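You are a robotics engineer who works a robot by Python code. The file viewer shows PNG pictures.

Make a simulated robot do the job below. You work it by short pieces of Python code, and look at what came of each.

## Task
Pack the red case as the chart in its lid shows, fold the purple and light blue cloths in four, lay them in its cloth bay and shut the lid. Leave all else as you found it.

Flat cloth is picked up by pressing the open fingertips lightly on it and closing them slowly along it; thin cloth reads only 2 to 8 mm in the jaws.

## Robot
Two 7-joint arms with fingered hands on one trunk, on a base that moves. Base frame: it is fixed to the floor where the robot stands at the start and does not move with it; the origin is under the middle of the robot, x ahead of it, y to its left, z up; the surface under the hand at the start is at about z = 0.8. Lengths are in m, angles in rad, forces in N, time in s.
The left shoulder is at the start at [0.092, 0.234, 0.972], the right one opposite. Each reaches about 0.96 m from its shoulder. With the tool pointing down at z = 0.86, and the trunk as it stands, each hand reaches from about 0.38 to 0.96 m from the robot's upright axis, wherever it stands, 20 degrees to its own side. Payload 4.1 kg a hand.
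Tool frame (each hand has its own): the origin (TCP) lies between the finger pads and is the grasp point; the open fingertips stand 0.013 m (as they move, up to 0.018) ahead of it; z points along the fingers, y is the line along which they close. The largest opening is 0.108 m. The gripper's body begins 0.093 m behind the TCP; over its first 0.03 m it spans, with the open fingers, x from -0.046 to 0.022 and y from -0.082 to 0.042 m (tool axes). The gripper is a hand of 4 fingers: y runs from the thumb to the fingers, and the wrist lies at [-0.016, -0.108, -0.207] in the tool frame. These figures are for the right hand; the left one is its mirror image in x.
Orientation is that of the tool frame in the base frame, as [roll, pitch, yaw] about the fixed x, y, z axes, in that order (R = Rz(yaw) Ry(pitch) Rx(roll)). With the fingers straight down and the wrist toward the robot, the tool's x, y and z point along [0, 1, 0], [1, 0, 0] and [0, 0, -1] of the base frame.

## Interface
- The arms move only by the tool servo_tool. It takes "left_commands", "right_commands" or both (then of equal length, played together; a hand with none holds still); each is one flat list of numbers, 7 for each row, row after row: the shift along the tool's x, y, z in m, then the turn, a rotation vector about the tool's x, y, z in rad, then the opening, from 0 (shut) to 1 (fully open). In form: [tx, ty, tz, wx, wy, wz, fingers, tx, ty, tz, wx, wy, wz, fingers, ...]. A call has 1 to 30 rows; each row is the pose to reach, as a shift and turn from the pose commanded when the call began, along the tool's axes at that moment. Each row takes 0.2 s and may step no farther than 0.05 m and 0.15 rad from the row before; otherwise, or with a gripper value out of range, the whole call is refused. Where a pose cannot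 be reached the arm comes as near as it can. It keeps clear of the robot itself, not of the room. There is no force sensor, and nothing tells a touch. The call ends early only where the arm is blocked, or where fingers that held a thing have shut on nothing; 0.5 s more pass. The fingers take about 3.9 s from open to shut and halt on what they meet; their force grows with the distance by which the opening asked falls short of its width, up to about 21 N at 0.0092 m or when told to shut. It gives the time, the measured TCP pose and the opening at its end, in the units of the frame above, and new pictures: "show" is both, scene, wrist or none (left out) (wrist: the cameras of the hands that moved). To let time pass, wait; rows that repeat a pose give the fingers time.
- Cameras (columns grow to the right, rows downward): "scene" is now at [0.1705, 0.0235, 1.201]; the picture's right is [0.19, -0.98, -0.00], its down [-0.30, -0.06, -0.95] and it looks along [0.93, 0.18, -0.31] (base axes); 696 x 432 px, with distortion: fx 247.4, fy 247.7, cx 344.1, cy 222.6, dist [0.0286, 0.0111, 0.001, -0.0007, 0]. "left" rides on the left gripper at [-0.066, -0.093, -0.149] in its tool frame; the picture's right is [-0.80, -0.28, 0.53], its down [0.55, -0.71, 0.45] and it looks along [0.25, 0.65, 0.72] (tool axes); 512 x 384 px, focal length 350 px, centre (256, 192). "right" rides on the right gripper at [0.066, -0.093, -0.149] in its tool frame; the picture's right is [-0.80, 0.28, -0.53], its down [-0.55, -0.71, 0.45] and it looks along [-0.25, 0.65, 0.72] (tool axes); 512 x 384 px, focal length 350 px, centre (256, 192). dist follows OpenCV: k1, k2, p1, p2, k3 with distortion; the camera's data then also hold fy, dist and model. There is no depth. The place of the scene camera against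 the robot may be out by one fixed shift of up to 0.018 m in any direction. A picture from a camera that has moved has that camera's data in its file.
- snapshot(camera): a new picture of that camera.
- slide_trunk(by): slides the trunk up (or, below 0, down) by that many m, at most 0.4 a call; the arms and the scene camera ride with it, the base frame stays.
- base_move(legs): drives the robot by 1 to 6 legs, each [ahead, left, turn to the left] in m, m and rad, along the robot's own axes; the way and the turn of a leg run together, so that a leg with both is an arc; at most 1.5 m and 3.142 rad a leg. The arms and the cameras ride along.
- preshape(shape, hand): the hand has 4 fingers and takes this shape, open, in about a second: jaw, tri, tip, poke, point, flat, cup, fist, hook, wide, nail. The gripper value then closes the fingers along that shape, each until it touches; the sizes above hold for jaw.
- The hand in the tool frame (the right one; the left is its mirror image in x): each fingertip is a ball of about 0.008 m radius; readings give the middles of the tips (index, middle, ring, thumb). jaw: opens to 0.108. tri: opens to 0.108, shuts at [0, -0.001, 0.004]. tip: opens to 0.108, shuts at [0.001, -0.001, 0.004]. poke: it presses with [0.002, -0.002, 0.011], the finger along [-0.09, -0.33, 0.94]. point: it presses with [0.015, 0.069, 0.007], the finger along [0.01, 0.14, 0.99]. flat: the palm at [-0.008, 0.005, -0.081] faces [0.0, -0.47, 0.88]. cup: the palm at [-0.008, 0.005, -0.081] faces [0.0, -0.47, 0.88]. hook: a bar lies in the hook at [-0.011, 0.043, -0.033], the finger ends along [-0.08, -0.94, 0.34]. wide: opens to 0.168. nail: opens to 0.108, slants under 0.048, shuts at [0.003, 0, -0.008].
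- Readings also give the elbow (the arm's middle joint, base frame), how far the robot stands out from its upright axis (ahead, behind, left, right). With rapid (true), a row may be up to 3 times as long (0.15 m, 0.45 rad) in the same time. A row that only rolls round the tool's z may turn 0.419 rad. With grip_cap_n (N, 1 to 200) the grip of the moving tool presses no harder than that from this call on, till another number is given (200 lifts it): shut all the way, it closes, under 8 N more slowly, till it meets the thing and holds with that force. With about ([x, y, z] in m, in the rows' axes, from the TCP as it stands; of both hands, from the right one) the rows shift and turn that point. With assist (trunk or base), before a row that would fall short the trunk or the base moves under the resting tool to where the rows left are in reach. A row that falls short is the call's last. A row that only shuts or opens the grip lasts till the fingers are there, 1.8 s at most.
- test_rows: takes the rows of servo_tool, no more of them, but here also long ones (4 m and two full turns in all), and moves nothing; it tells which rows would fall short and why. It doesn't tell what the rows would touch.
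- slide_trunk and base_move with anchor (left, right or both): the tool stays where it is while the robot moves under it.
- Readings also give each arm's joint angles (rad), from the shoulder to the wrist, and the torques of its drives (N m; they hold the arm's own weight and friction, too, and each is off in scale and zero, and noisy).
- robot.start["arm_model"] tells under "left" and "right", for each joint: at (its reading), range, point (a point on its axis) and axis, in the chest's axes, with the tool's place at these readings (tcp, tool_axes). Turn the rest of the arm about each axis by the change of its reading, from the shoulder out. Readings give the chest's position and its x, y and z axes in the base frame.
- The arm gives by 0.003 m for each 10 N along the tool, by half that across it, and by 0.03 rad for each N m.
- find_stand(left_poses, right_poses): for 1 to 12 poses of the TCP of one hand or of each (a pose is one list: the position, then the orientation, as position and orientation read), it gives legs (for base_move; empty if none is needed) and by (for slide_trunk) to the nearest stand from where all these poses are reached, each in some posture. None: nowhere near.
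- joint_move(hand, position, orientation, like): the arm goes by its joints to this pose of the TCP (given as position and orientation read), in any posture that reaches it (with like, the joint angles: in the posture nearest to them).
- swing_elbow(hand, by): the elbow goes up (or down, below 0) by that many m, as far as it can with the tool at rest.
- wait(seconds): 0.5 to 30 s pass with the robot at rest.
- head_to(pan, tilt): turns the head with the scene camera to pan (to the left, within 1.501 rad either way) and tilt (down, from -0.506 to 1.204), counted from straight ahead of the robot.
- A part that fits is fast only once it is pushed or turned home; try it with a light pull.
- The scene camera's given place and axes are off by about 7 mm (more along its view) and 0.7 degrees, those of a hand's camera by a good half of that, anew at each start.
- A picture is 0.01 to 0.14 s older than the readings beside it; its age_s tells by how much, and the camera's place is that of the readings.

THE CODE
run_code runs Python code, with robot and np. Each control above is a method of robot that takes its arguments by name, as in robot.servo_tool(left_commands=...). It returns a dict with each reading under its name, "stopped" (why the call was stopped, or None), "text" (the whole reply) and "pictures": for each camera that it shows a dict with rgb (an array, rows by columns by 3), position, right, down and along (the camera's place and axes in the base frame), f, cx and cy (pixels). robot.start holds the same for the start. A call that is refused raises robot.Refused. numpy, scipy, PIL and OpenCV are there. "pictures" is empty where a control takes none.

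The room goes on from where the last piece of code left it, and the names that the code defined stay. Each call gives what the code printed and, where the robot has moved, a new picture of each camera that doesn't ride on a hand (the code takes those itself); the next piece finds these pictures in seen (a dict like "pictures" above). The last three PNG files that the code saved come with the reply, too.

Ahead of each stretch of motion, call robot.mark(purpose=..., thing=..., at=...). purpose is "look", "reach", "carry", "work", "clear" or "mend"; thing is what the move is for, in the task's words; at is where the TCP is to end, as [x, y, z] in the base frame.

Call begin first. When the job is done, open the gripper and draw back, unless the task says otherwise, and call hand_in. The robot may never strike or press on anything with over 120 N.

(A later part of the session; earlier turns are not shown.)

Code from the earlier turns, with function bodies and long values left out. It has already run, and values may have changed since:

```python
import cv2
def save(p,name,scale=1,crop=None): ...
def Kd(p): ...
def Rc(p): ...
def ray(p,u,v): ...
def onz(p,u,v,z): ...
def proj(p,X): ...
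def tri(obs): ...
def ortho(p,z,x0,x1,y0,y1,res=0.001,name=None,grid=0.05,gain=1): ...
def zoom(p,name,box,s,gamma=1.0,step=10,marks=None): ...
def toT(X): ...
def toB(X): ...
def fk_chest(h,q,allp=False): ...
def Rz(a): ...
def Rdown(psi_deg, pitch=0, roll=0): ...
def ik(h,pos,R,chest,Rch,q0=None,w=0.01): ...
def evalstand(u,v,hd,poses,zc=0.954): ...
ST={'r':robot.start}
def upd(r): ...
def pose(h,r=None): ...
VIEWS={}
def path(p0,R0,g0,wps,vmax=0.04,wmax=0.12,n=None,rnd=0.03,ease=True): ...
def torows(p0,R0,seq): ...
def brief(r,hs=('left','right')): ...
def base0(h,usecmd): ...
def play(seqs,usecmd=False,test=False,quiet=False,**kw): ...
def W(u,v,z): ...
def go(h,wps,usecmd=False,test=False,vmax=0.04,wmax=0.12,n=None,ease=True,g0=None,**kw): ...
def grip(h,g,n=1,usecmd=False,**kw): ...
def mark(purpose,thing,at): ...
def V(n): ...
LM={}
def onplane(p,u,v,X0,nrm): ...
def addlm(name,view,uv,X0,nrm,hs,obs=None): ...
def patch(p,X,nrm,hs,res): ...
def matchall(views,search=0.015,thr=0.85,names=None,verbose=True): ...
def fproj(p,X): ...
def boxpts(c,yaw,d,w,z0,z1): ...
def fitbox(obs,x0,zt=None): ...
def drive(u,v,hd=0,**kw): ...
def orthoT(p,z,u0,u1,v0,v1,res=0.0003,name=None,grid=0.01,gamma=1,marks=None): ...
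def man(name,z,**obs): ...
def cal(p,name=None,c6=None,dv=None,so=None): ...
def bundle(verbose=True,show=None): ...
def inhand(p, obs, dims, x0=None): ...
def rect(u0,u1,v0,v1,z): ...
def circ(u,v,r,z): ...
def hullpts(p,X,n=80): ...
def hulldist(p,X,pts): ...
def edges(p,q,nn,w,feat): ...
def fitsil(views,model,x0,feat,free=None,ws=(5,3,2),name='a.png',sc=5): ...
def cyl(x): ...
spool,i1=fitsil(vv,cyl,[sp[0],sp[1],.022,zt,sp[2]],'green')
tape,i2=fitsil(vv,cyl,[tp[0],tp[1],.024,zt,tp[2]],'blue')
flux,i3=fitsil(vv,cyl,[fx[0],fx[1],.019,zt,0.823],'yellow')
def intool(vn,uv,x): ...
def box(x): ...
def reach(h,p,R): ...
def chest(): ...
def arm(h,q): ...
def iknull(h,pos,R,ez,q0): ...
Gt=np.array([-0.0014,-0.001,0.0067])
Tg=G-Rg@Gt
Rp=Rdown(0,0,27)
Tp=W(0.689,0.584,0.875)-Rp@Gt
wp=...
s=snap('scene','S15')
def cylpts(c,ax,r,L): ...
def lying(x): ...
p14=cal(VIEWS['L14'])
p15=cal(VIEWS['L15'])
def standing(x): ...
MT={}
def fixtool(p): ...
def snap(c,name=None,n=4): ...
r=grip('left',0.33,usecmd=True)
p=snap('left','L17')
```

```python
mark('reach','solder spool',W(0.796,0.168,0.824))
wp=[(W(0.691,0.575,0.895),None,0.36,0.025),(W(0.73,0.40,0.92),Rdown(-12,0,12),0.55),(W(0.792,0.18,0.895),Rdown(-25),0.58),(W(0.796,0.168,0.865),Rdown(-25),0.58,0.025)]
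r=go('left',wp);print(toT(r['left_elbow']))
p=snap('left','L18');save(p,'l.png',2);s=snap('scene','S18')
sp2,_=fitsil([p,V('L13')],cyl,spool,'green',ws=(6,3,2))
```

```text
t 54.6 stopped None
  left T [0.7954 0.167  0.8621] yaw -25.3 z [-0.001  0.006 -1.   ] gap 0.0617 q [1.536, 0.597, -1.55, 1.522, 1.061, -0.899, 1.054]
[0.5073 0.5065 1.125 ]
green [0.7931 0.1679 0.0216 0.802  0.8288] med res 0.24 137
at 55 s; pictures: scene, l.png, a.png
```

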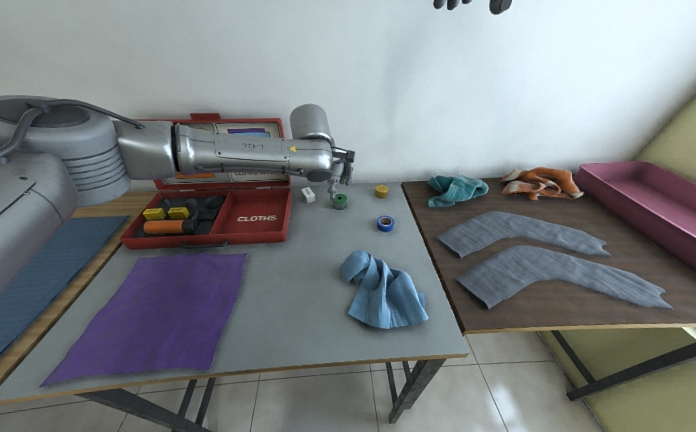

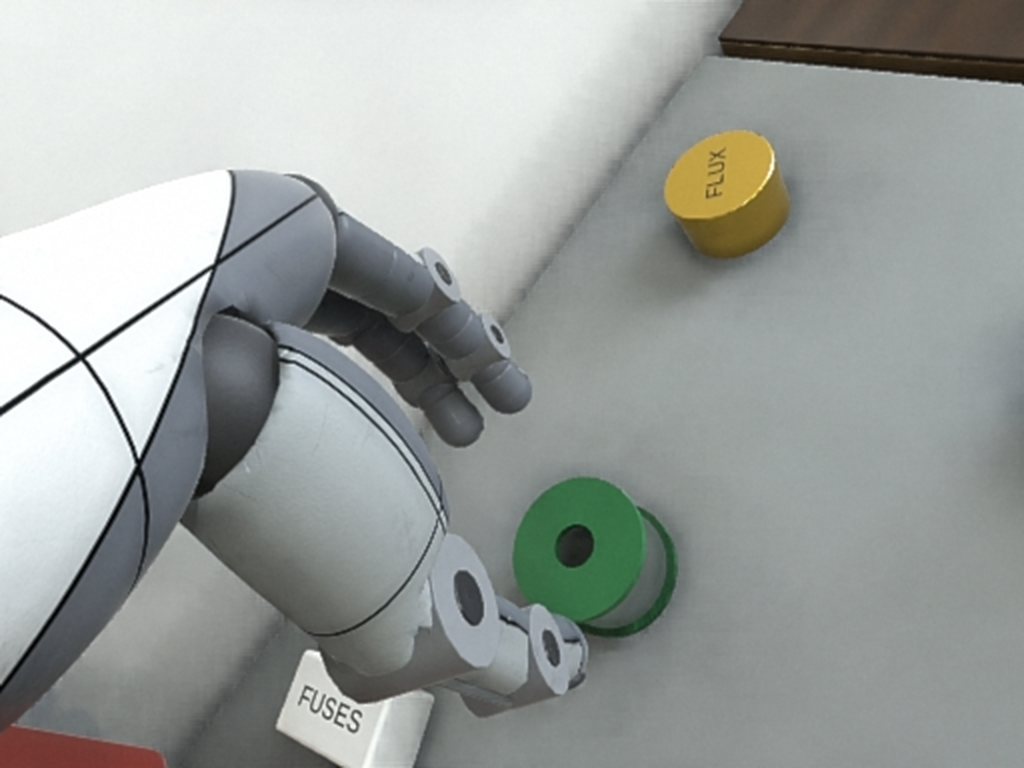

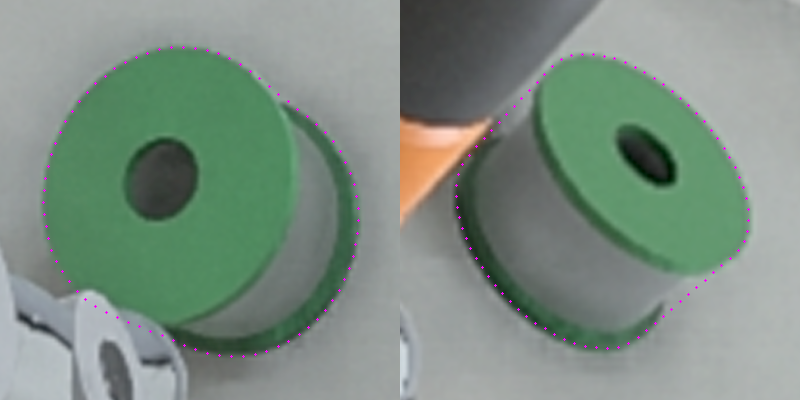

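```python
def blob(vn,uv,rad=14):
    im=VIEWS[vn]['rgb'].astype(float);g=im[...,1]-im[...,0];u,v=map(int,uv)
    sub=cv2.resize(g[v-rad:v+rad+1,u-rad:u+rad+1],None,fx=4,fy=4,interpolation=cv2.INTER_CUBIC)
    m=(sub<np.percentile(sub,70)*0.5).astype(np.uint8);n,lab=cv2.connectedComponents(m);k=lab[lab.shape[0]//2,lab.shape[1]//2]
    ys,xs=np.nonzero(lab==k);return np.array([u-rad+(xs.mean()+.5)/4-.5,v-rad+(ys.mean()+.5)/4-.5])
for vn,uv,rad in [('L18',(287,272),16),('L13',(338,264),11),('L12',(362,283),9),('L5',(336,95),9),('R5',(88,191),7),('R0',(209,193),7)]:
    LM['spool']['obs'][vn]=blob(vn,uv,rad);print(vn,LM['spool']['obs'][vn])
matchall(['L10','L11','L12','L13','L15'],0.004,0.88)
bundle(False,['spool','peg2','p2fl','p3fl','p3nl','C','cap2'])
sp2,_=fitsil([V('L18'),V('L13')],cyl,sp2,'green',ws=(3,2))
r=go('left',[(W(sp2[0],sp2[1],sp2[4]-0.003),Rdown(-25),0.53)],vmax=0.02)
r=grip('left',0.0,grip_cap_n=12);print(r['left_fingertips'])
p=snap('left','L19');save(p,'l.png',2)
```

```text
L18 [287.2605 272.6164]
L13 [337.9139 264.7414]
L12 [362.1663 282.3559]
L5 [336.3462  95.567 ]
R5 [ 88.2979 191.3415]
R0 [209.3486 192.7672]
C ['L15:0.93']
uf2 ['L10:0.94']
spr ['L10:0.91', 'L11:0.91', 'L15:0.91']
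clo ['L12:0.95']
left [ 0.8  5.  -4.5 -1.9  3.6  1.2] +- [0.4 0.5 0.8 1.4 1.5 1.2]
right [ 4.3 -0.3  2.9 -3.8  5.2  2.9] +- [2.3 1.9 1.7 2.8 3.7 2.1]
scene [ 3.5  4.2 17.9  3.9 -1.1 -1.6] +- [1.7 2.1 1.9 2.7 2.3 2. ]
stands {0: array([-0.0005,  0.0012, -0.002 ])}
C [0.7446 0.4437 0.8044] 11 [0.9 0.4 0.9]
cap2 [0.5239 0.2883 0.8303] 6 [0.7 0.6 1. ]
p2fl [0.7541 0.621  0.8319] 4 [1.  0.4 1.1]
p3fl [0.759  0.5624 0.8315] 4 [0.9 0.4 1. ]
p3nl [0.7215 0.5623 0.8309] 3 [0.8 0.4 1. ]
peg2 [0.7991 0.5925 0.8355] 4 [1.  0.5 1.1]
spool [0.7932 0.1676 0.8285] 7 [0.9 0.7 0.8]
green [0.7934 0.1677 0.0219 0.8016 0.8287] med res 0.26 138
t 55.9 stopped None
  left T [0.7934 0.1687 0.8254] yaw -24.8 z [-0.001 -0.002 -1.   ] gap 0.057 q [1.473, 0.579, -1.559, 1.508, 0.986, -0.873, 1.091]
t 57.8 stopped None
  left T [0.7937 0.1687 0.8254] yaw -24.8 z [-0.002 -0.001 -1.   ] gap 0.0338 q [1.473, 0.579, -1.559, 1.508, 0.986, -0.873, 1.091]
[[-0.0097, 0.0242, 0.0046], [0.0098, 0.0223, 0.0036], [0.0265, -0.0069, -0.0663], [0.0022, -0.0277, 0.0028]]
at 58 s; pictures: scene, a.png, l.png
```

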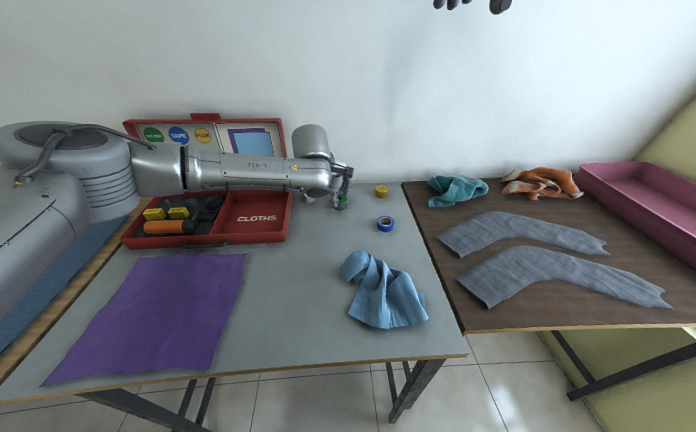

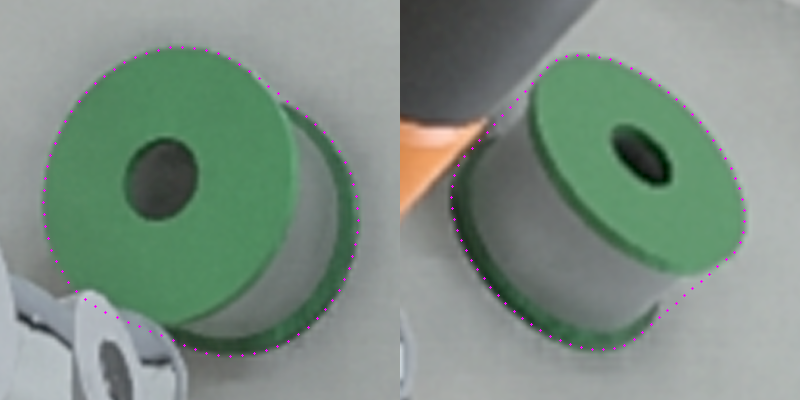

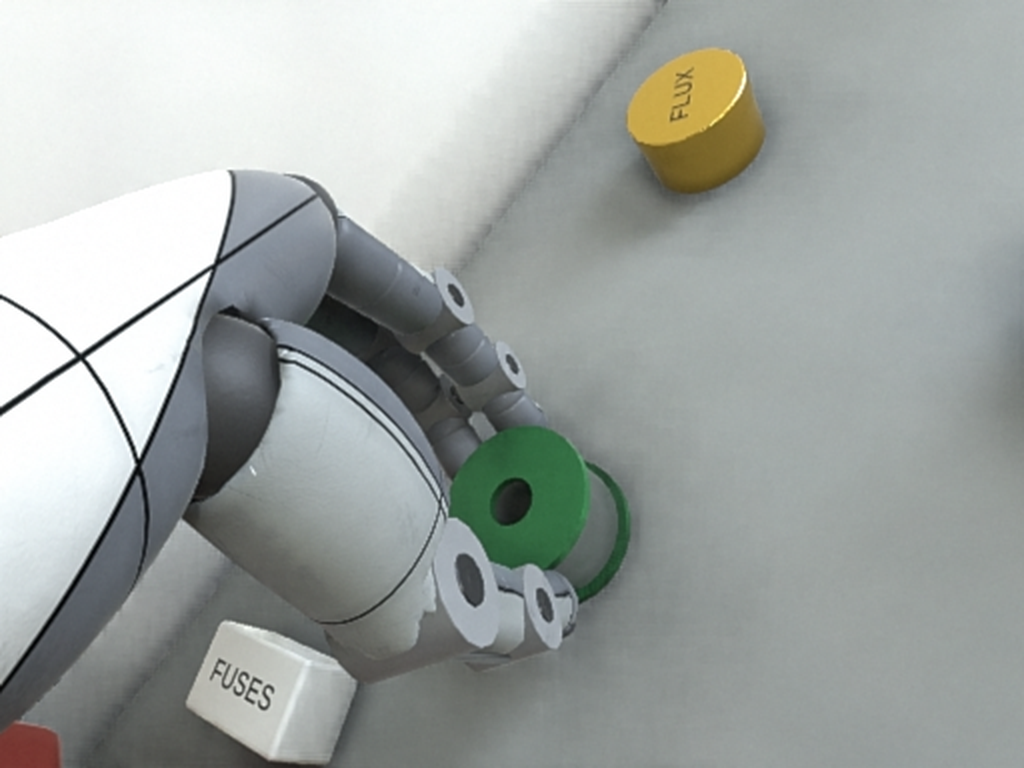

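```python
mark('carry','solder spool',W(0.799,0.657,0.849))
wp=[(W(0.79,0.17,0.865),None,None,0.03),(W(0.755,0.30,0.92),None,None),(W(0.76,0.58,0.935),None,None),(W(0.785,0.657,0.93),None,None,0.03)]
r=go('left',wp);print(toT(r['left_elbow']))
p=snap('left','L20');save(p,'l.png',2)
zoom(p,'a.png',(215,200,425,370),5,0.55,marks=[circ(0.7992,0.6566,0.005,0.82),circ(0.7992,0.6566,0.003,0.8397),circ(0.7991,0.5925,0.0115,0.8355)])
```

```text
t 62.4 stopped None
  left T [0.7851 0.6563 0.9298] yaw -24.8 z [-0.001 -0.002 -1.   ] gap 0.0338 q [1.395, 1.354, -1.408, 1.422, 1.829, -0.815, -0.105]
[0.3472 0.741  1.174 ]
at 62 s; pictures: scene, l.png, a.png
```

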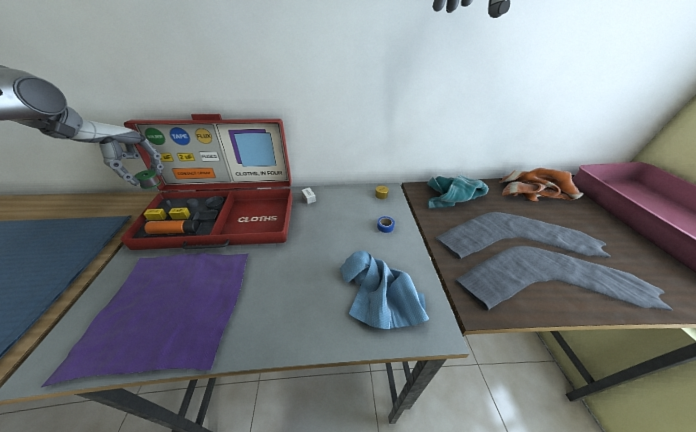

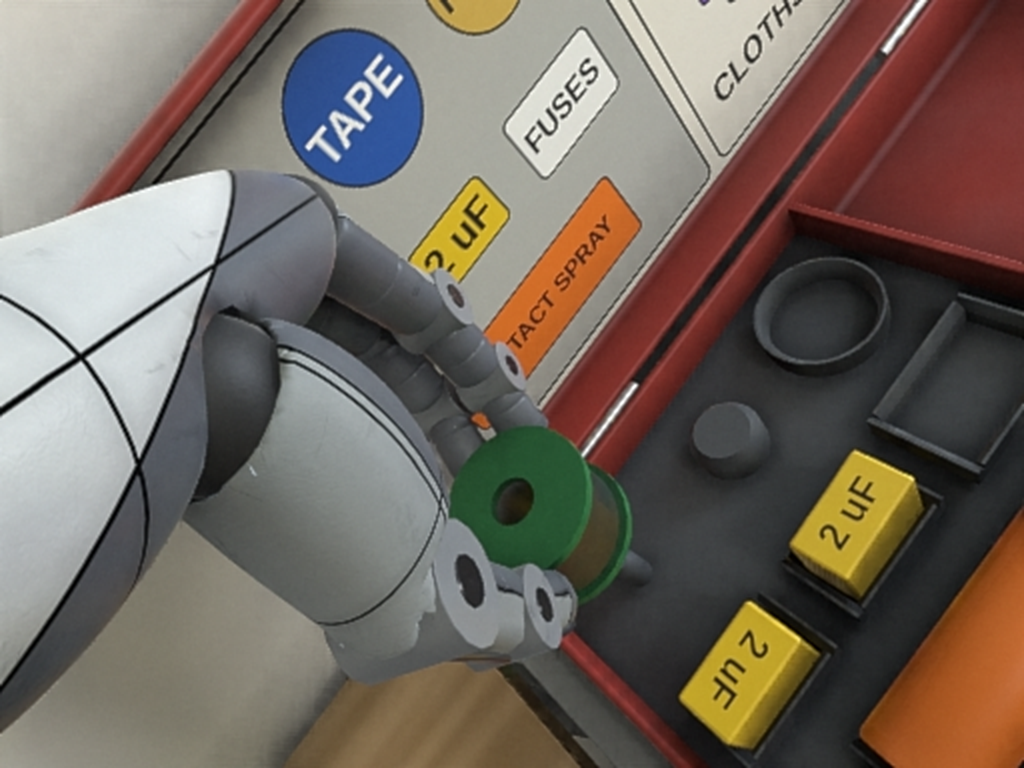

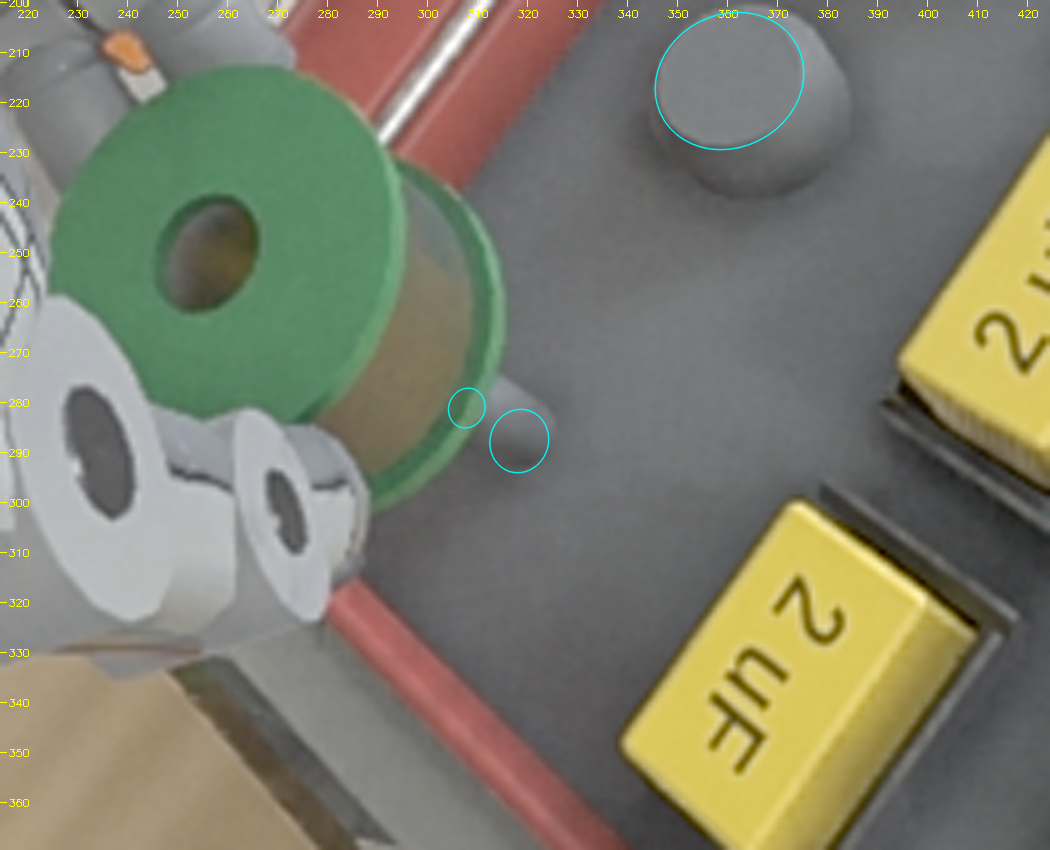

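```python
p=V('L20')
def toolpt(p,uv,z):
    X=onplane(p,*uv,p['tp']+p['tR'][:,2]*z,p['tR'][:,2]);return p['tR'].T@(X-p['tp'])
h=blob('L20',(256,250),18);print(h,toolpt(p,h,-0.0033),toolpt(V('L19'),blob('L19',(256,250),18),-0.0033))
def heldcyl(p,r,L): return lambda x: cylpts(p['tp']+p['tR']@x[:3],p['tR']@np.array([x[3],x[4],1]),r,L)
hs_,_=fitsil([p],heldcyl(p,0.0219,0.027),[0,-0.001,0.0102,0,0],'green',free=[0,1,3,4],ws=(4,2,2))
print('bottom centre',hs_[:3]+0.0135*np.array([hs_[3],hs_[4],1]))
print('peg base',toT(onz(p,319.5,286,0.82)),'peg2',toT(onz(p,360.7,214.7,0.8355)))
```

```text
[256.5383 250.4625] [-0.0026 -0.002  -0.0033] [-0.0022 -0.0017 -0.0033]
green [-0.0024 -0.0019  0.0102 -0.0013  0.016 ] med res 0.27 52
bottom centre [-0.0024 -0.0017  0.0237]
peg base [0.7991 0.655  0.82  ] peg2 [0.7989 0.5918 0.8355]
at 62 s; pictures: a.png
```

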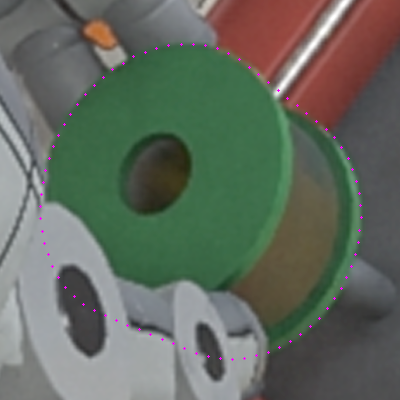

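```python
R25=Rdown(-25);off=np.array([-0.0024,-0.0017,0.0237])
T=lambda z: W(0.799,0.6555,z)-R25@off
r=go('left',[(T(0.848),R25,None)],vmax=0.03)
p=snap('left','L21');print(toT(p['tp']+p['tR']@off),toT(onz(p,*proj(p,LM['peg2']['X'])[0],0.8355)))
zoom(p,'a.png',(215,130,425,340),4,0.55,marks=[circ(0.7991,0.5920,0.0115,0.8355)])
r=go('left',[(T(0.8255),R25,None)],vmax=0.006)
p=snap('left','L22');print(toT(p['tp']+p['tR']@off))
zoom(p,'b.png',(215,130,425,340),4,0.55,marks=[circ(0.7991,0.5920,0.0115,0.8355)]);print(blob('L22',(256,250),18))
```

```text
t 63.7 stopped None
  left T [0.8012 0.6564 0.8715] yaw -24.8 z [-0.002 -0.003 -1.   ] gap 0.0344 q [1.335, 1.278, -1.443, 1.339, 1.841, -0.73, -0.155]
[0.7988 0.6553 0.848 ] [0.7991 0.5925 0.8355]
t 65.4 stopped None
  left T [0.8017 0.6571 0.85  ] yaw -25.3 z [ 0.006  0.005 -1.   ] gap 0.0344 q [1.299, 1.262, -1.442, 1.333, 1.826, -0.693, -0.169]
[0.7996 0.6562 0.8265]
[255.7969 250.7182]
at 65 s; pictures: scene, a.png, b.png
```

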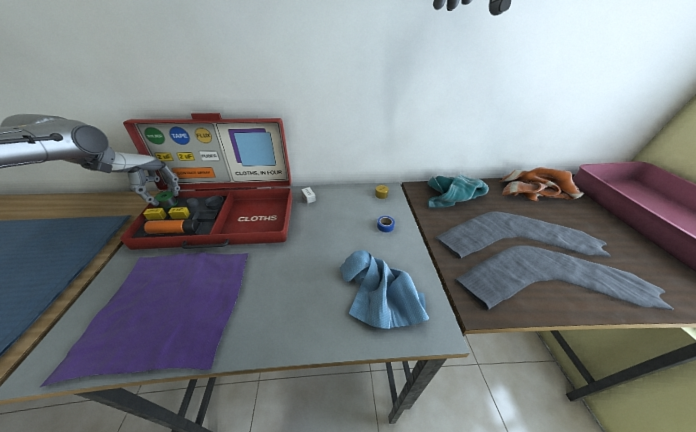

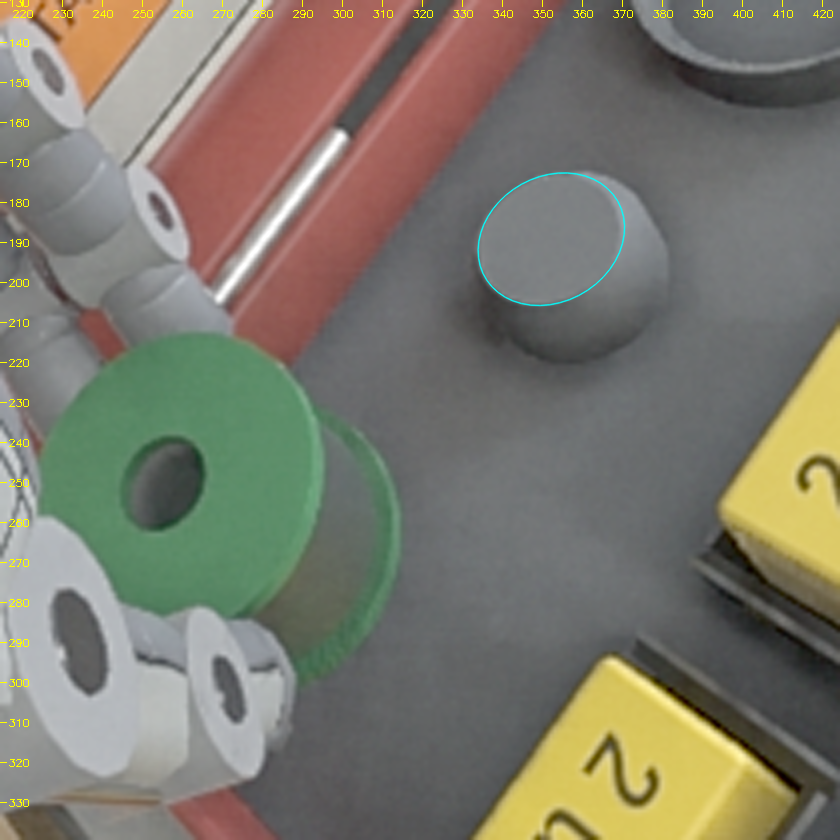

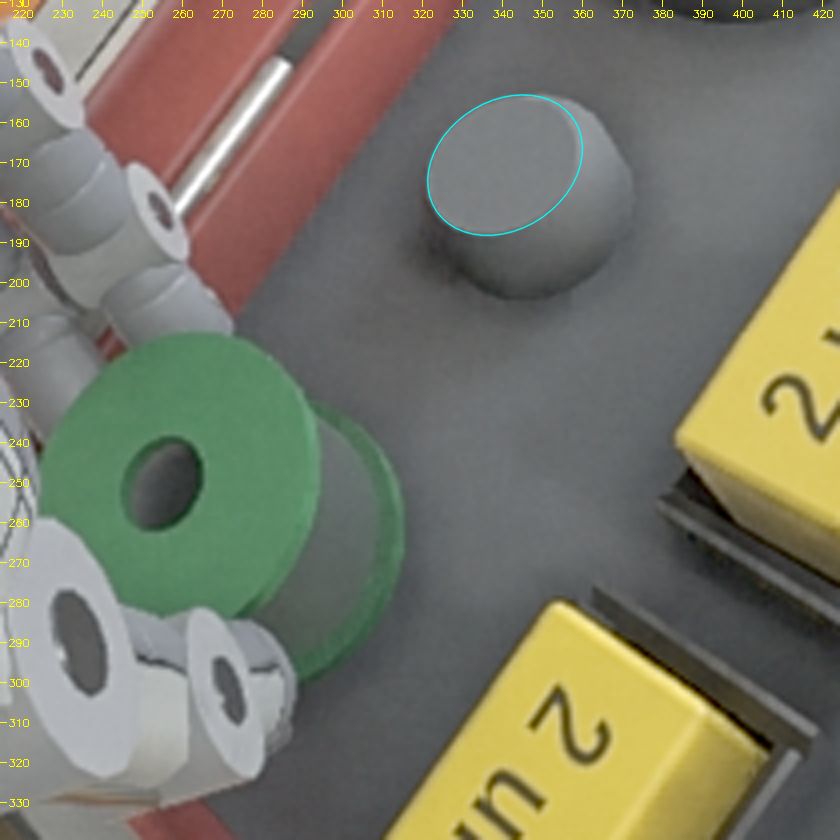

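```python
mark('clear','solder spool',W(0.79,0.657,0.90))
pp,_=pose('left')
r=go('left',[(pp-0.001*R25[:,1]-[0,0,0.0005],R25,0.435)],n=2,ease=False)
p=snap('left','L23');zoom(p,'b.png',(215,130,425,340),4,0.55);print(r['left_fingertips'])
hh=blob('L23',(263,252),20);print(toT(onz(p,*hh,0.847)))
```

```text
t 66.3 stopped None
  left T [0.8008 0.6584 0.8494] yaw -24.8 z [-0.004  0.004 -1.   ] gap 0.0375 q [1.3, 1.262, -1.445, 1.33, 1.824, -0.7, -0.159]
[[-0.0081, 0.0257, 0.0036], [0.009, 0.0236, 0.0041], [0.0265, -0.0038, -0.0714], [0.0021, -0.0286, 0.0034]]
[0.7995 0.6566 0.847 ]
at 67 s; pictures: scene, b.png
```

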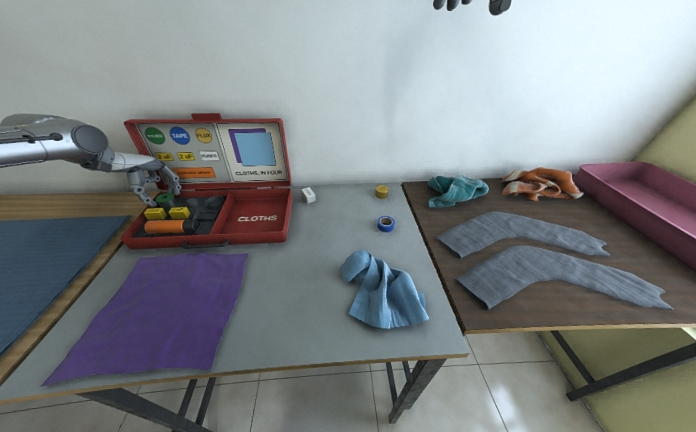

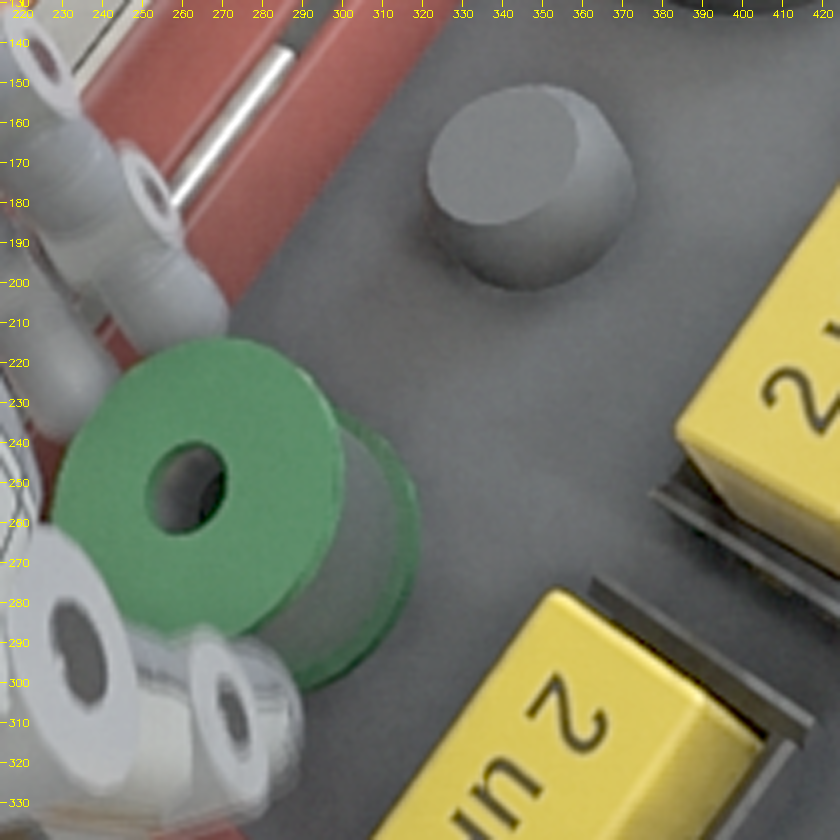

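```python
tape,_=fitsil([V('L5'),V('R5'),V('R0')],cyl,tape,'blue',name=None)
mark('reach','tape roll',W(tape[0],tape[1],0.819))
pp=toT(pose('left')[0])
wp=[(W(pp[0],pp[1],0.875),None,0.46,0.02),(W(0.76,0.62,0.915),None,0.52),(W(0.72,0.30,0.92),Rdown(-40),0.6),(W(tape[0],tape[1]+0.01,0.89),Rdown(-52),0.6),(W(tape[0],tape[1],0.858),Rdown(-52),0.6,0.025)]
r=go('left',wp,usecmd=False);print(toT(r['left_elbow']))
p=snap('left','L24');save(p,'l.png',2);s=snap('scene','S24')
tp2,_=fitsil([p],cyl,[tape[0],tape[1],0.023,0.8016,0.8206],'blue',free=[0,1,2,4],ws=(6,3,2))
```

```text
blue [0.695  0.0466 0.0229 0.8001 0.8187] med res 0.23 190
t 72.3 stopped None
  left T [0.6937 0.0468 0.8607] yaw -51.9 z [ 0.001 -0.001 -1.   ] gap 0.0635 q [1.562, 0.478, -1.527, 1.642, 1.126, -0.803, 0.808]
[0.5135 0.4598 1.124 ]
blue [0.6939 0.0478 0.0228 0.8016 0.8201] med res 0.16 72
at 72 s; pictures: scene, l.png, a.png
```

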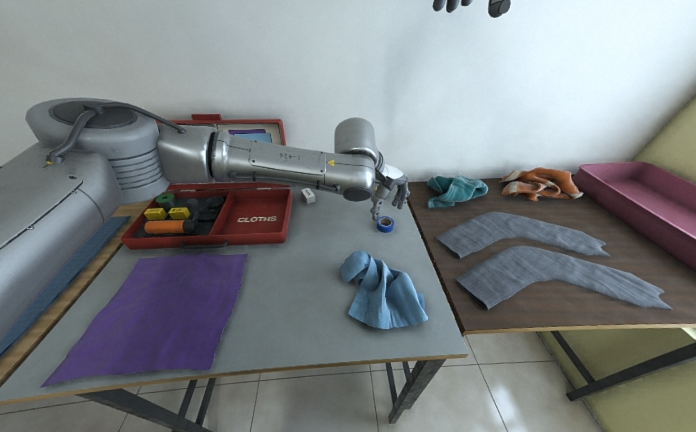

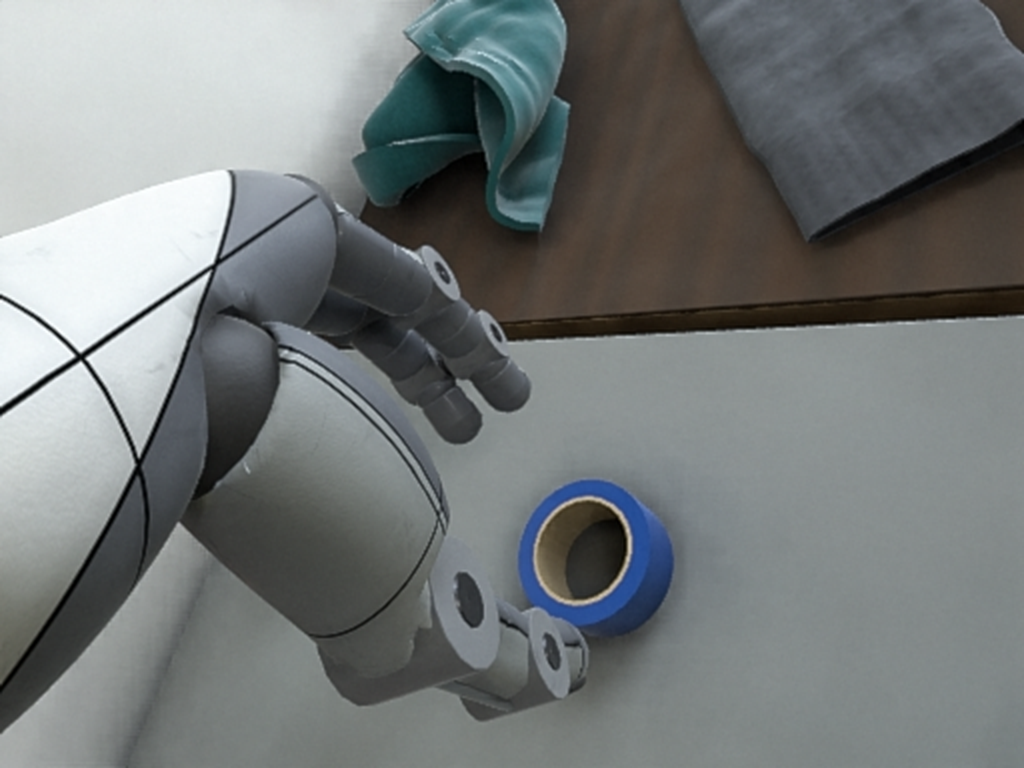

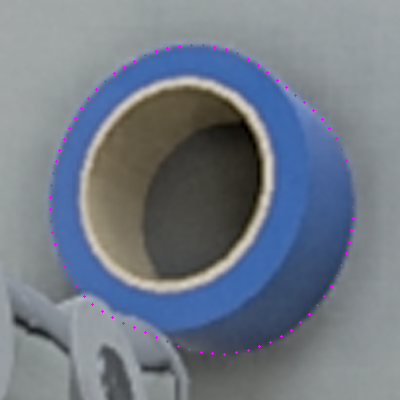

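```python
R52=Rdown(-52)
r=go('left',[(W(tp2[0],tp2[1],0.8192)+0.0012*R52[:,1],R52,0.55)],vmax=0.02)
r=grip('left',0.0,grip_cap_n=10);print(r['left_fingertips'])
p=snap('left','L25');z0=toT(p['tp'])[2]
ht,_=fitsil([p],heldcyl(p,0.0228,0.0185),[0,-0.001,z0-0.8108,0,0],'blue',free=[0,1],ws=(4,2,2),name='b.png')
mark('carry','tape roll',W(0.799,0.592,0.841))
wp=[(W(tp2[0],tp2[1],0.86),None,None,0.03),(W(0.72,0.25,0.91),None,None),(W(0.765,0.55,0.91),None,None),(W(0.799,0.593,0.868),None,None,0.025)]
r=go('left',wp);print(toT(r['left_elbow']))
p=snap('left','L26');save(p,'l.png',2)
ht2,_=fitsil([p],heldcyl(p,0.0228,0.0185),ht,'blue',free=[0,1,3,4],ws=(4,2,2))
```

```text
t 73.6 stopped None
  left T [0.6947 0.047  0.8188] yaw -51.9 z [ 0.001 -0.001 -1.   ] gap 0.0595 q [1.497, 0.445, -1.564, 1.604, 1.044, -0.761, 0.829]
t 75.3 stopped None
  left T [0.6949 0.047  0.8187] yaw -51.9 z [ 0.001 -0.001 -1.   ] gap 0.0369 q [1.497, 0.447, -1.564, 1.606, 1.045, -0.761, 0.827]
[[-0.0099, 0.0258, 0.0048], [0.009, 0.0256, 0.0036], [0.0272, -0.0073, -0.0647], [0.0025, -0.0291, 0.003]]
blue [-0.0015 -0.0014  0.0081  0.      0.    ] med res 0.25 51
t 80.3 stopped None
  left T [0.802  0.5918 0.8671] yaw -51.9 z [ 0.001 -0.001 -1.   ] gap 0.0363 q [1.304, 1.141, -1.279, 1.175, 2.08, -0.974, -0.744]
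[0.4037 0.6999 1.126 ]
blue [-0.0016 -0.0017  0.0081  0.0014  0.0045] med res 0.24 53
at 80 s; pictures: scene, b.png, l.png, a.png
```

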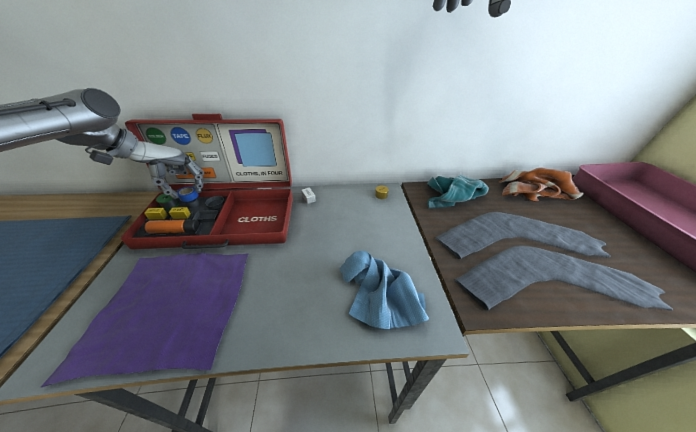

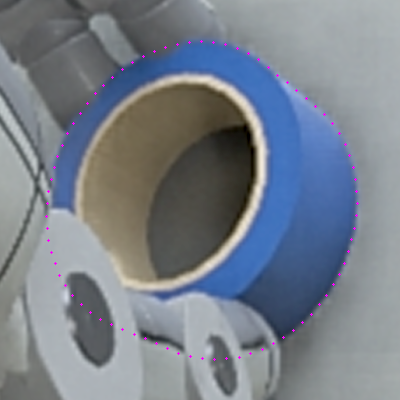

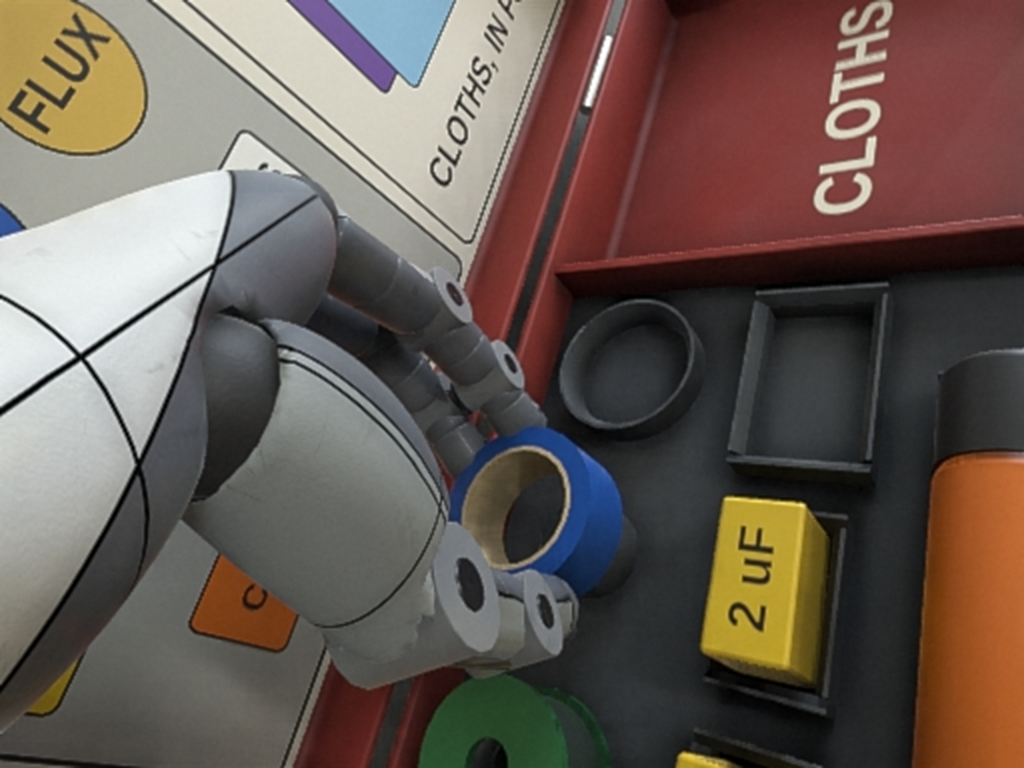

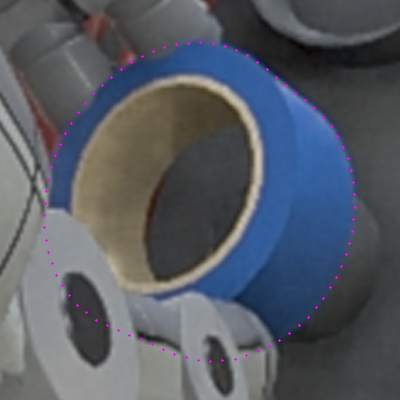

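```python
zoom(p,'a.png',(260,130,460,320),5,0.55,marks=[LM[n]['X'] for n in['p3fl','p3nl']]+[circ(0.7994,0.5301,0.0245,0.8315),circ(0.799,0.592,0.015,0.824)])
off=np.array([-0.0016,-0.0017,0.0173])
r=go('left',[(W(0.799,0.592,0.842)-R52@off,R52,None,0.015),(W(0.799,0.592,0.824)-R52@off,R52,None,0.007)],usecmd=False)
p=snap('left','L27');print(toT(p['tp']+p['tR']@off));zoom(p,'b.png',(215,130,425,340),4,0.55)
```

```text
t 81.8 stopped None
  left T [0.8009 0.5918 0.8413] yaw -52.4 z [ 0.001 -0.004 -1.   ] gap 0.0363 q [1.262, 1.121, -1.267, 1.161, 2.075, -0.955, -0.773]
[0.7992 0.5926 0.8244]
at 82 s; pictures: scene, a.png, b.png
```

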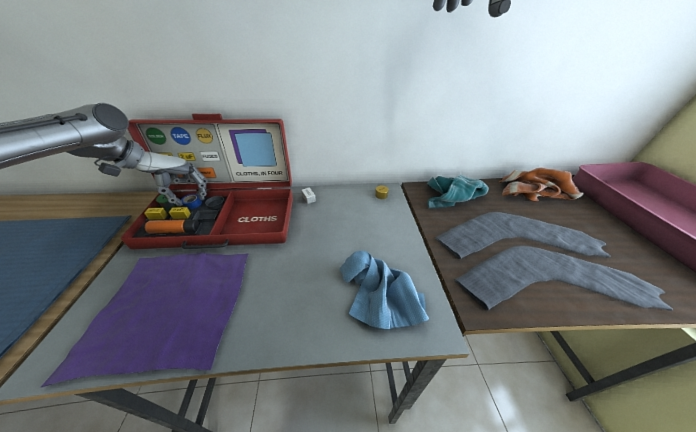

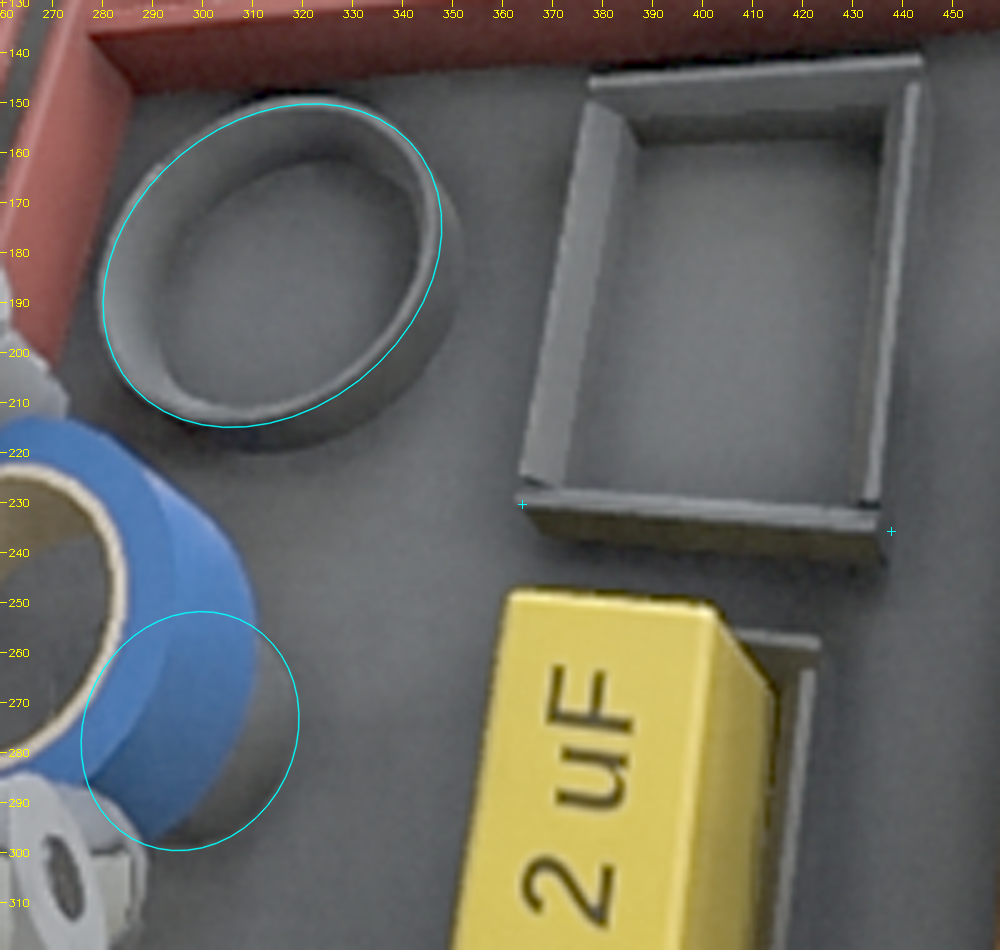

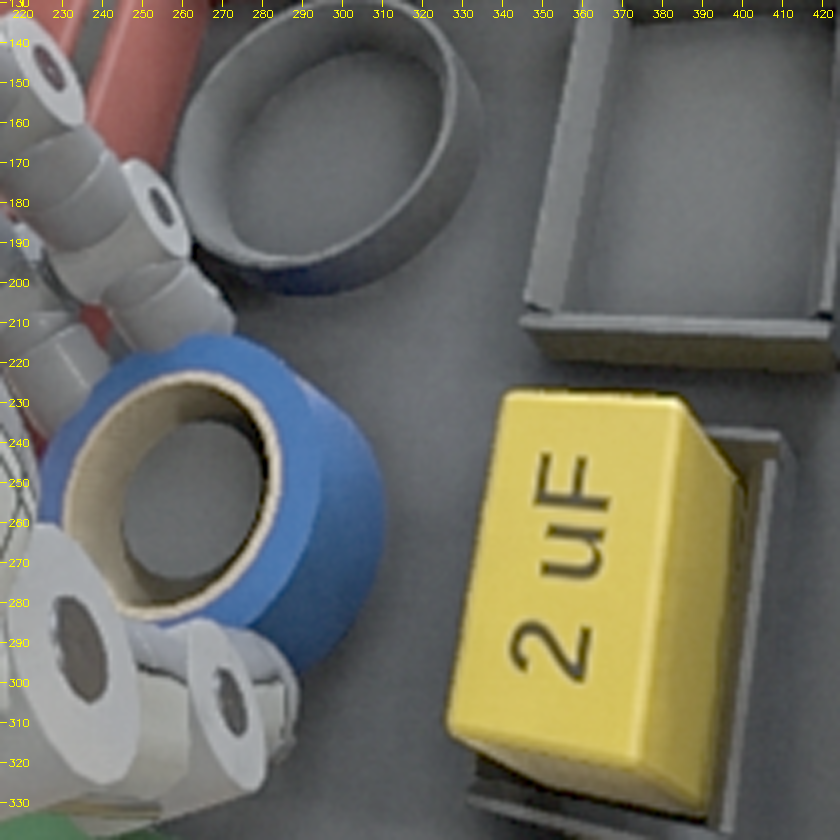

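```python
flux,_=fitsil([V('L18'),V('L19'),V('L13')],cyl,flux,'yellow',ws=(6,3,2))
mark('clear','tape roll',W(0.79,0.592,0.89))
r=grip('left',0.44)
p=snap('left','L28');zoom(p,'b.png',(215,130,425,340),4,0.55)
mark('reach','flux tin',W(flux[0],flux[1],0.825))
pp=toT(pose('left')[0]);R35=Rdown(-38)
wp=[(W(pp[0],pp[1],0.868),None,0.46,0.02),(W(0.76,0.55,0.91),None,0.5),(W(0.745,0.27,0.915),Rdown(-42),0.53),(W(flux[0]-0.01,flux[1]+0.015,0.89),R35,0.53),(W(flux[0],flux[1],0.862),R35,0.53,0.025)]
go('left',wp,test=True)
r=go('left',wp);print(toT(r['left_elbow']))
p=snap('left','L29');save(p,'l.png',2);s=snap('scene','S29')
fl2,_=fitsil([p],cyl,[flux[0],flux[1],0.019,0.8016,flux[4]],'yellow',free=[0,1,2,4],ws=(6,3,2))
```

```text
yellow [0.8382 0.0339 0.0193 0.8015 0.8261] med res 0.25 238
t 83.3 stopped None
  left T [0.8007 0.592  0.8421] yaw -52.4 z [ 0.001 -0.004 -1.   ] gap 0.0468 q [1.262, 1.121, -1.265, 1.161, 2.075, -0.955, -0.775]
19 rows: every row is in reach
left fingertips at the last pose, as now bent (base frame): [[0.782, -0.353, 0.855], [0.8, -0.344, 0.856], [0.799, -0.304, 0.931], [0.764, -0.291, 0.857]]
t 88.2 stopped None
  left T [0.8405 0.0315 0.86  ] yaw -37.7 z [-0.002 -0.001 -1.   ] gap 0.057 q [1.607, 0.159, -1.496, 0.857, 1.428, -0.796, 0.482]
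[0.5044 0.3388 1.106 ]
yellow [0.8383 0.0335 0.0194 0.8016 0.8261] med res 0.23 70
at 88 s; pictures: scene, b.png, l.png, a.png
```

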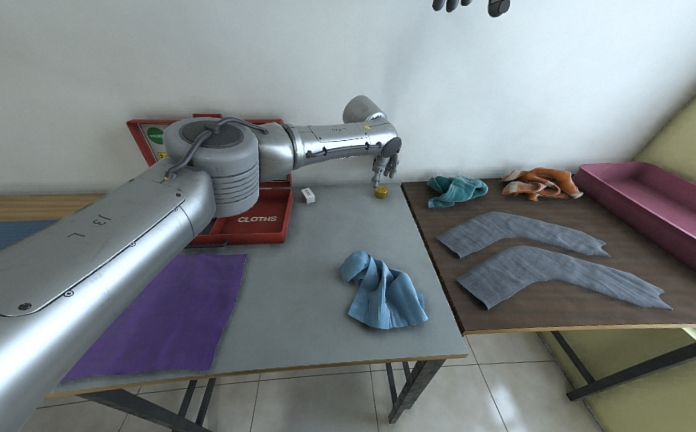

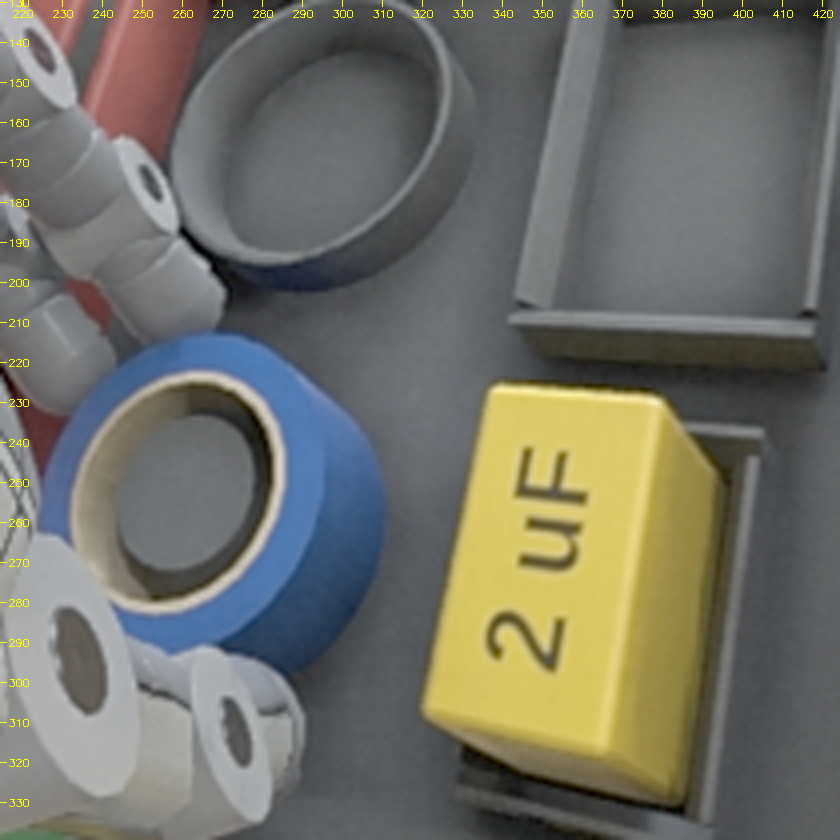

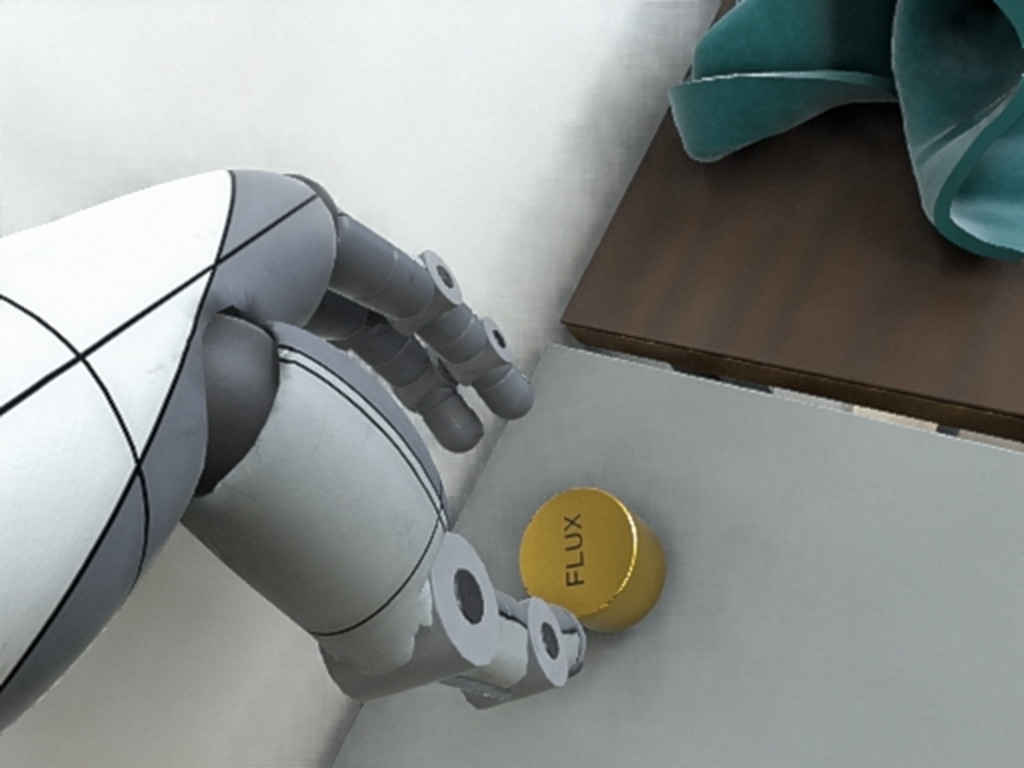

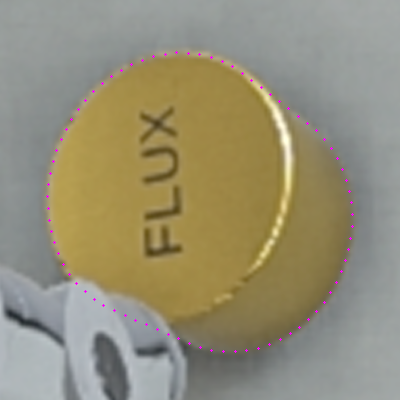

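```python
r=go('left',[(W(fl2[0],fl2[1],0.8255)+0.0012*R35[:,1],R35,0.48)],vmax=0.02)
r=grip('left',0.0,grip_cap_n=10);print(r['left_fingertips'])
p=snap('left','L30');z0=toT(p['tp'])[2]
hf,_=fitsil([p],heldcyl(p,0.0193,0.0245),[0,-0.001,z0-0.8138,0,0],'yellow',free=[0,1],ws=(4,2,2),name='b.png')
mark('carry','flux tin',W(0.80,0.53,0.85))
wp=[(W(fl2[0]-0.005,fl2[1],0.865),None,None,0.03),(W(0.755,0.22,0.915),None,None),(W(0.765,0.48,0.915),None,None),(W(0.797,0.531,0.89),None,None,0.025)]
r=go('left',wp);print(toT(r['left_elbow']))
p=snap('left','L31');save(p,'l.png',2)
hf2,_=fitsil([p],heldcyl(p,0.0193,0.0245),hf,'yellow',free=[0,1,3,4],ws=(4,2,2),name=None)
zoom(p,'a.png',(230,160,450,360),5,0.55,marks=[LM[n]['X'] for n in['p3fl','p3nl']]+[circ(0.7994,0.5301,0.0245,0.8315),rect(0.7215,0.759,0.505,0.5623,0.8312)])
```

```text
t 89.9 stopped None
  left T [0.8392 0.036  0.8255] yaw -38.2 z [-0.     0.003 -1.   ] gap 0.0512 q [1.571, 0.15, -1.543, 0.853, 1.417, -0.742, 0.489]
t 91.6 stopped None
  left T [0.839  0.0356 0.8255] yaw -38.2 z [-0.003  0.002 -1.   ] gap 0.0335 q [1.571, 0.15, -1.541, 0.853, 1.419, -0.742, 0.489]
[[-0.0104, 0.0231, 0.0047], [0.0089, 0.0221, 0.0041], [0.0269, -0.007, -0.0651], [0.0026, -0.0272, 0.0029]]
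yellow [-0.0032 -0.0017  0.0119  0.      0.    ] med res 0.25 54
t 96.5 stopped None
  left T [0.7955 0.5307 0.8897] yaw -38.2 z [-0.001  0.001 -1.   ] gap 0.0335 q [1.419, 1.208, -1.463, 1.506, 1.803, -0.744, -0.124]
[0.3914 0.7074 1.16  ]
yellow [-0.0039 -0.0017  0.0119  0.0457  0.0023] med res 0.24 54
at 97 s; pictures: scene, b.png, l.png, a.png
```

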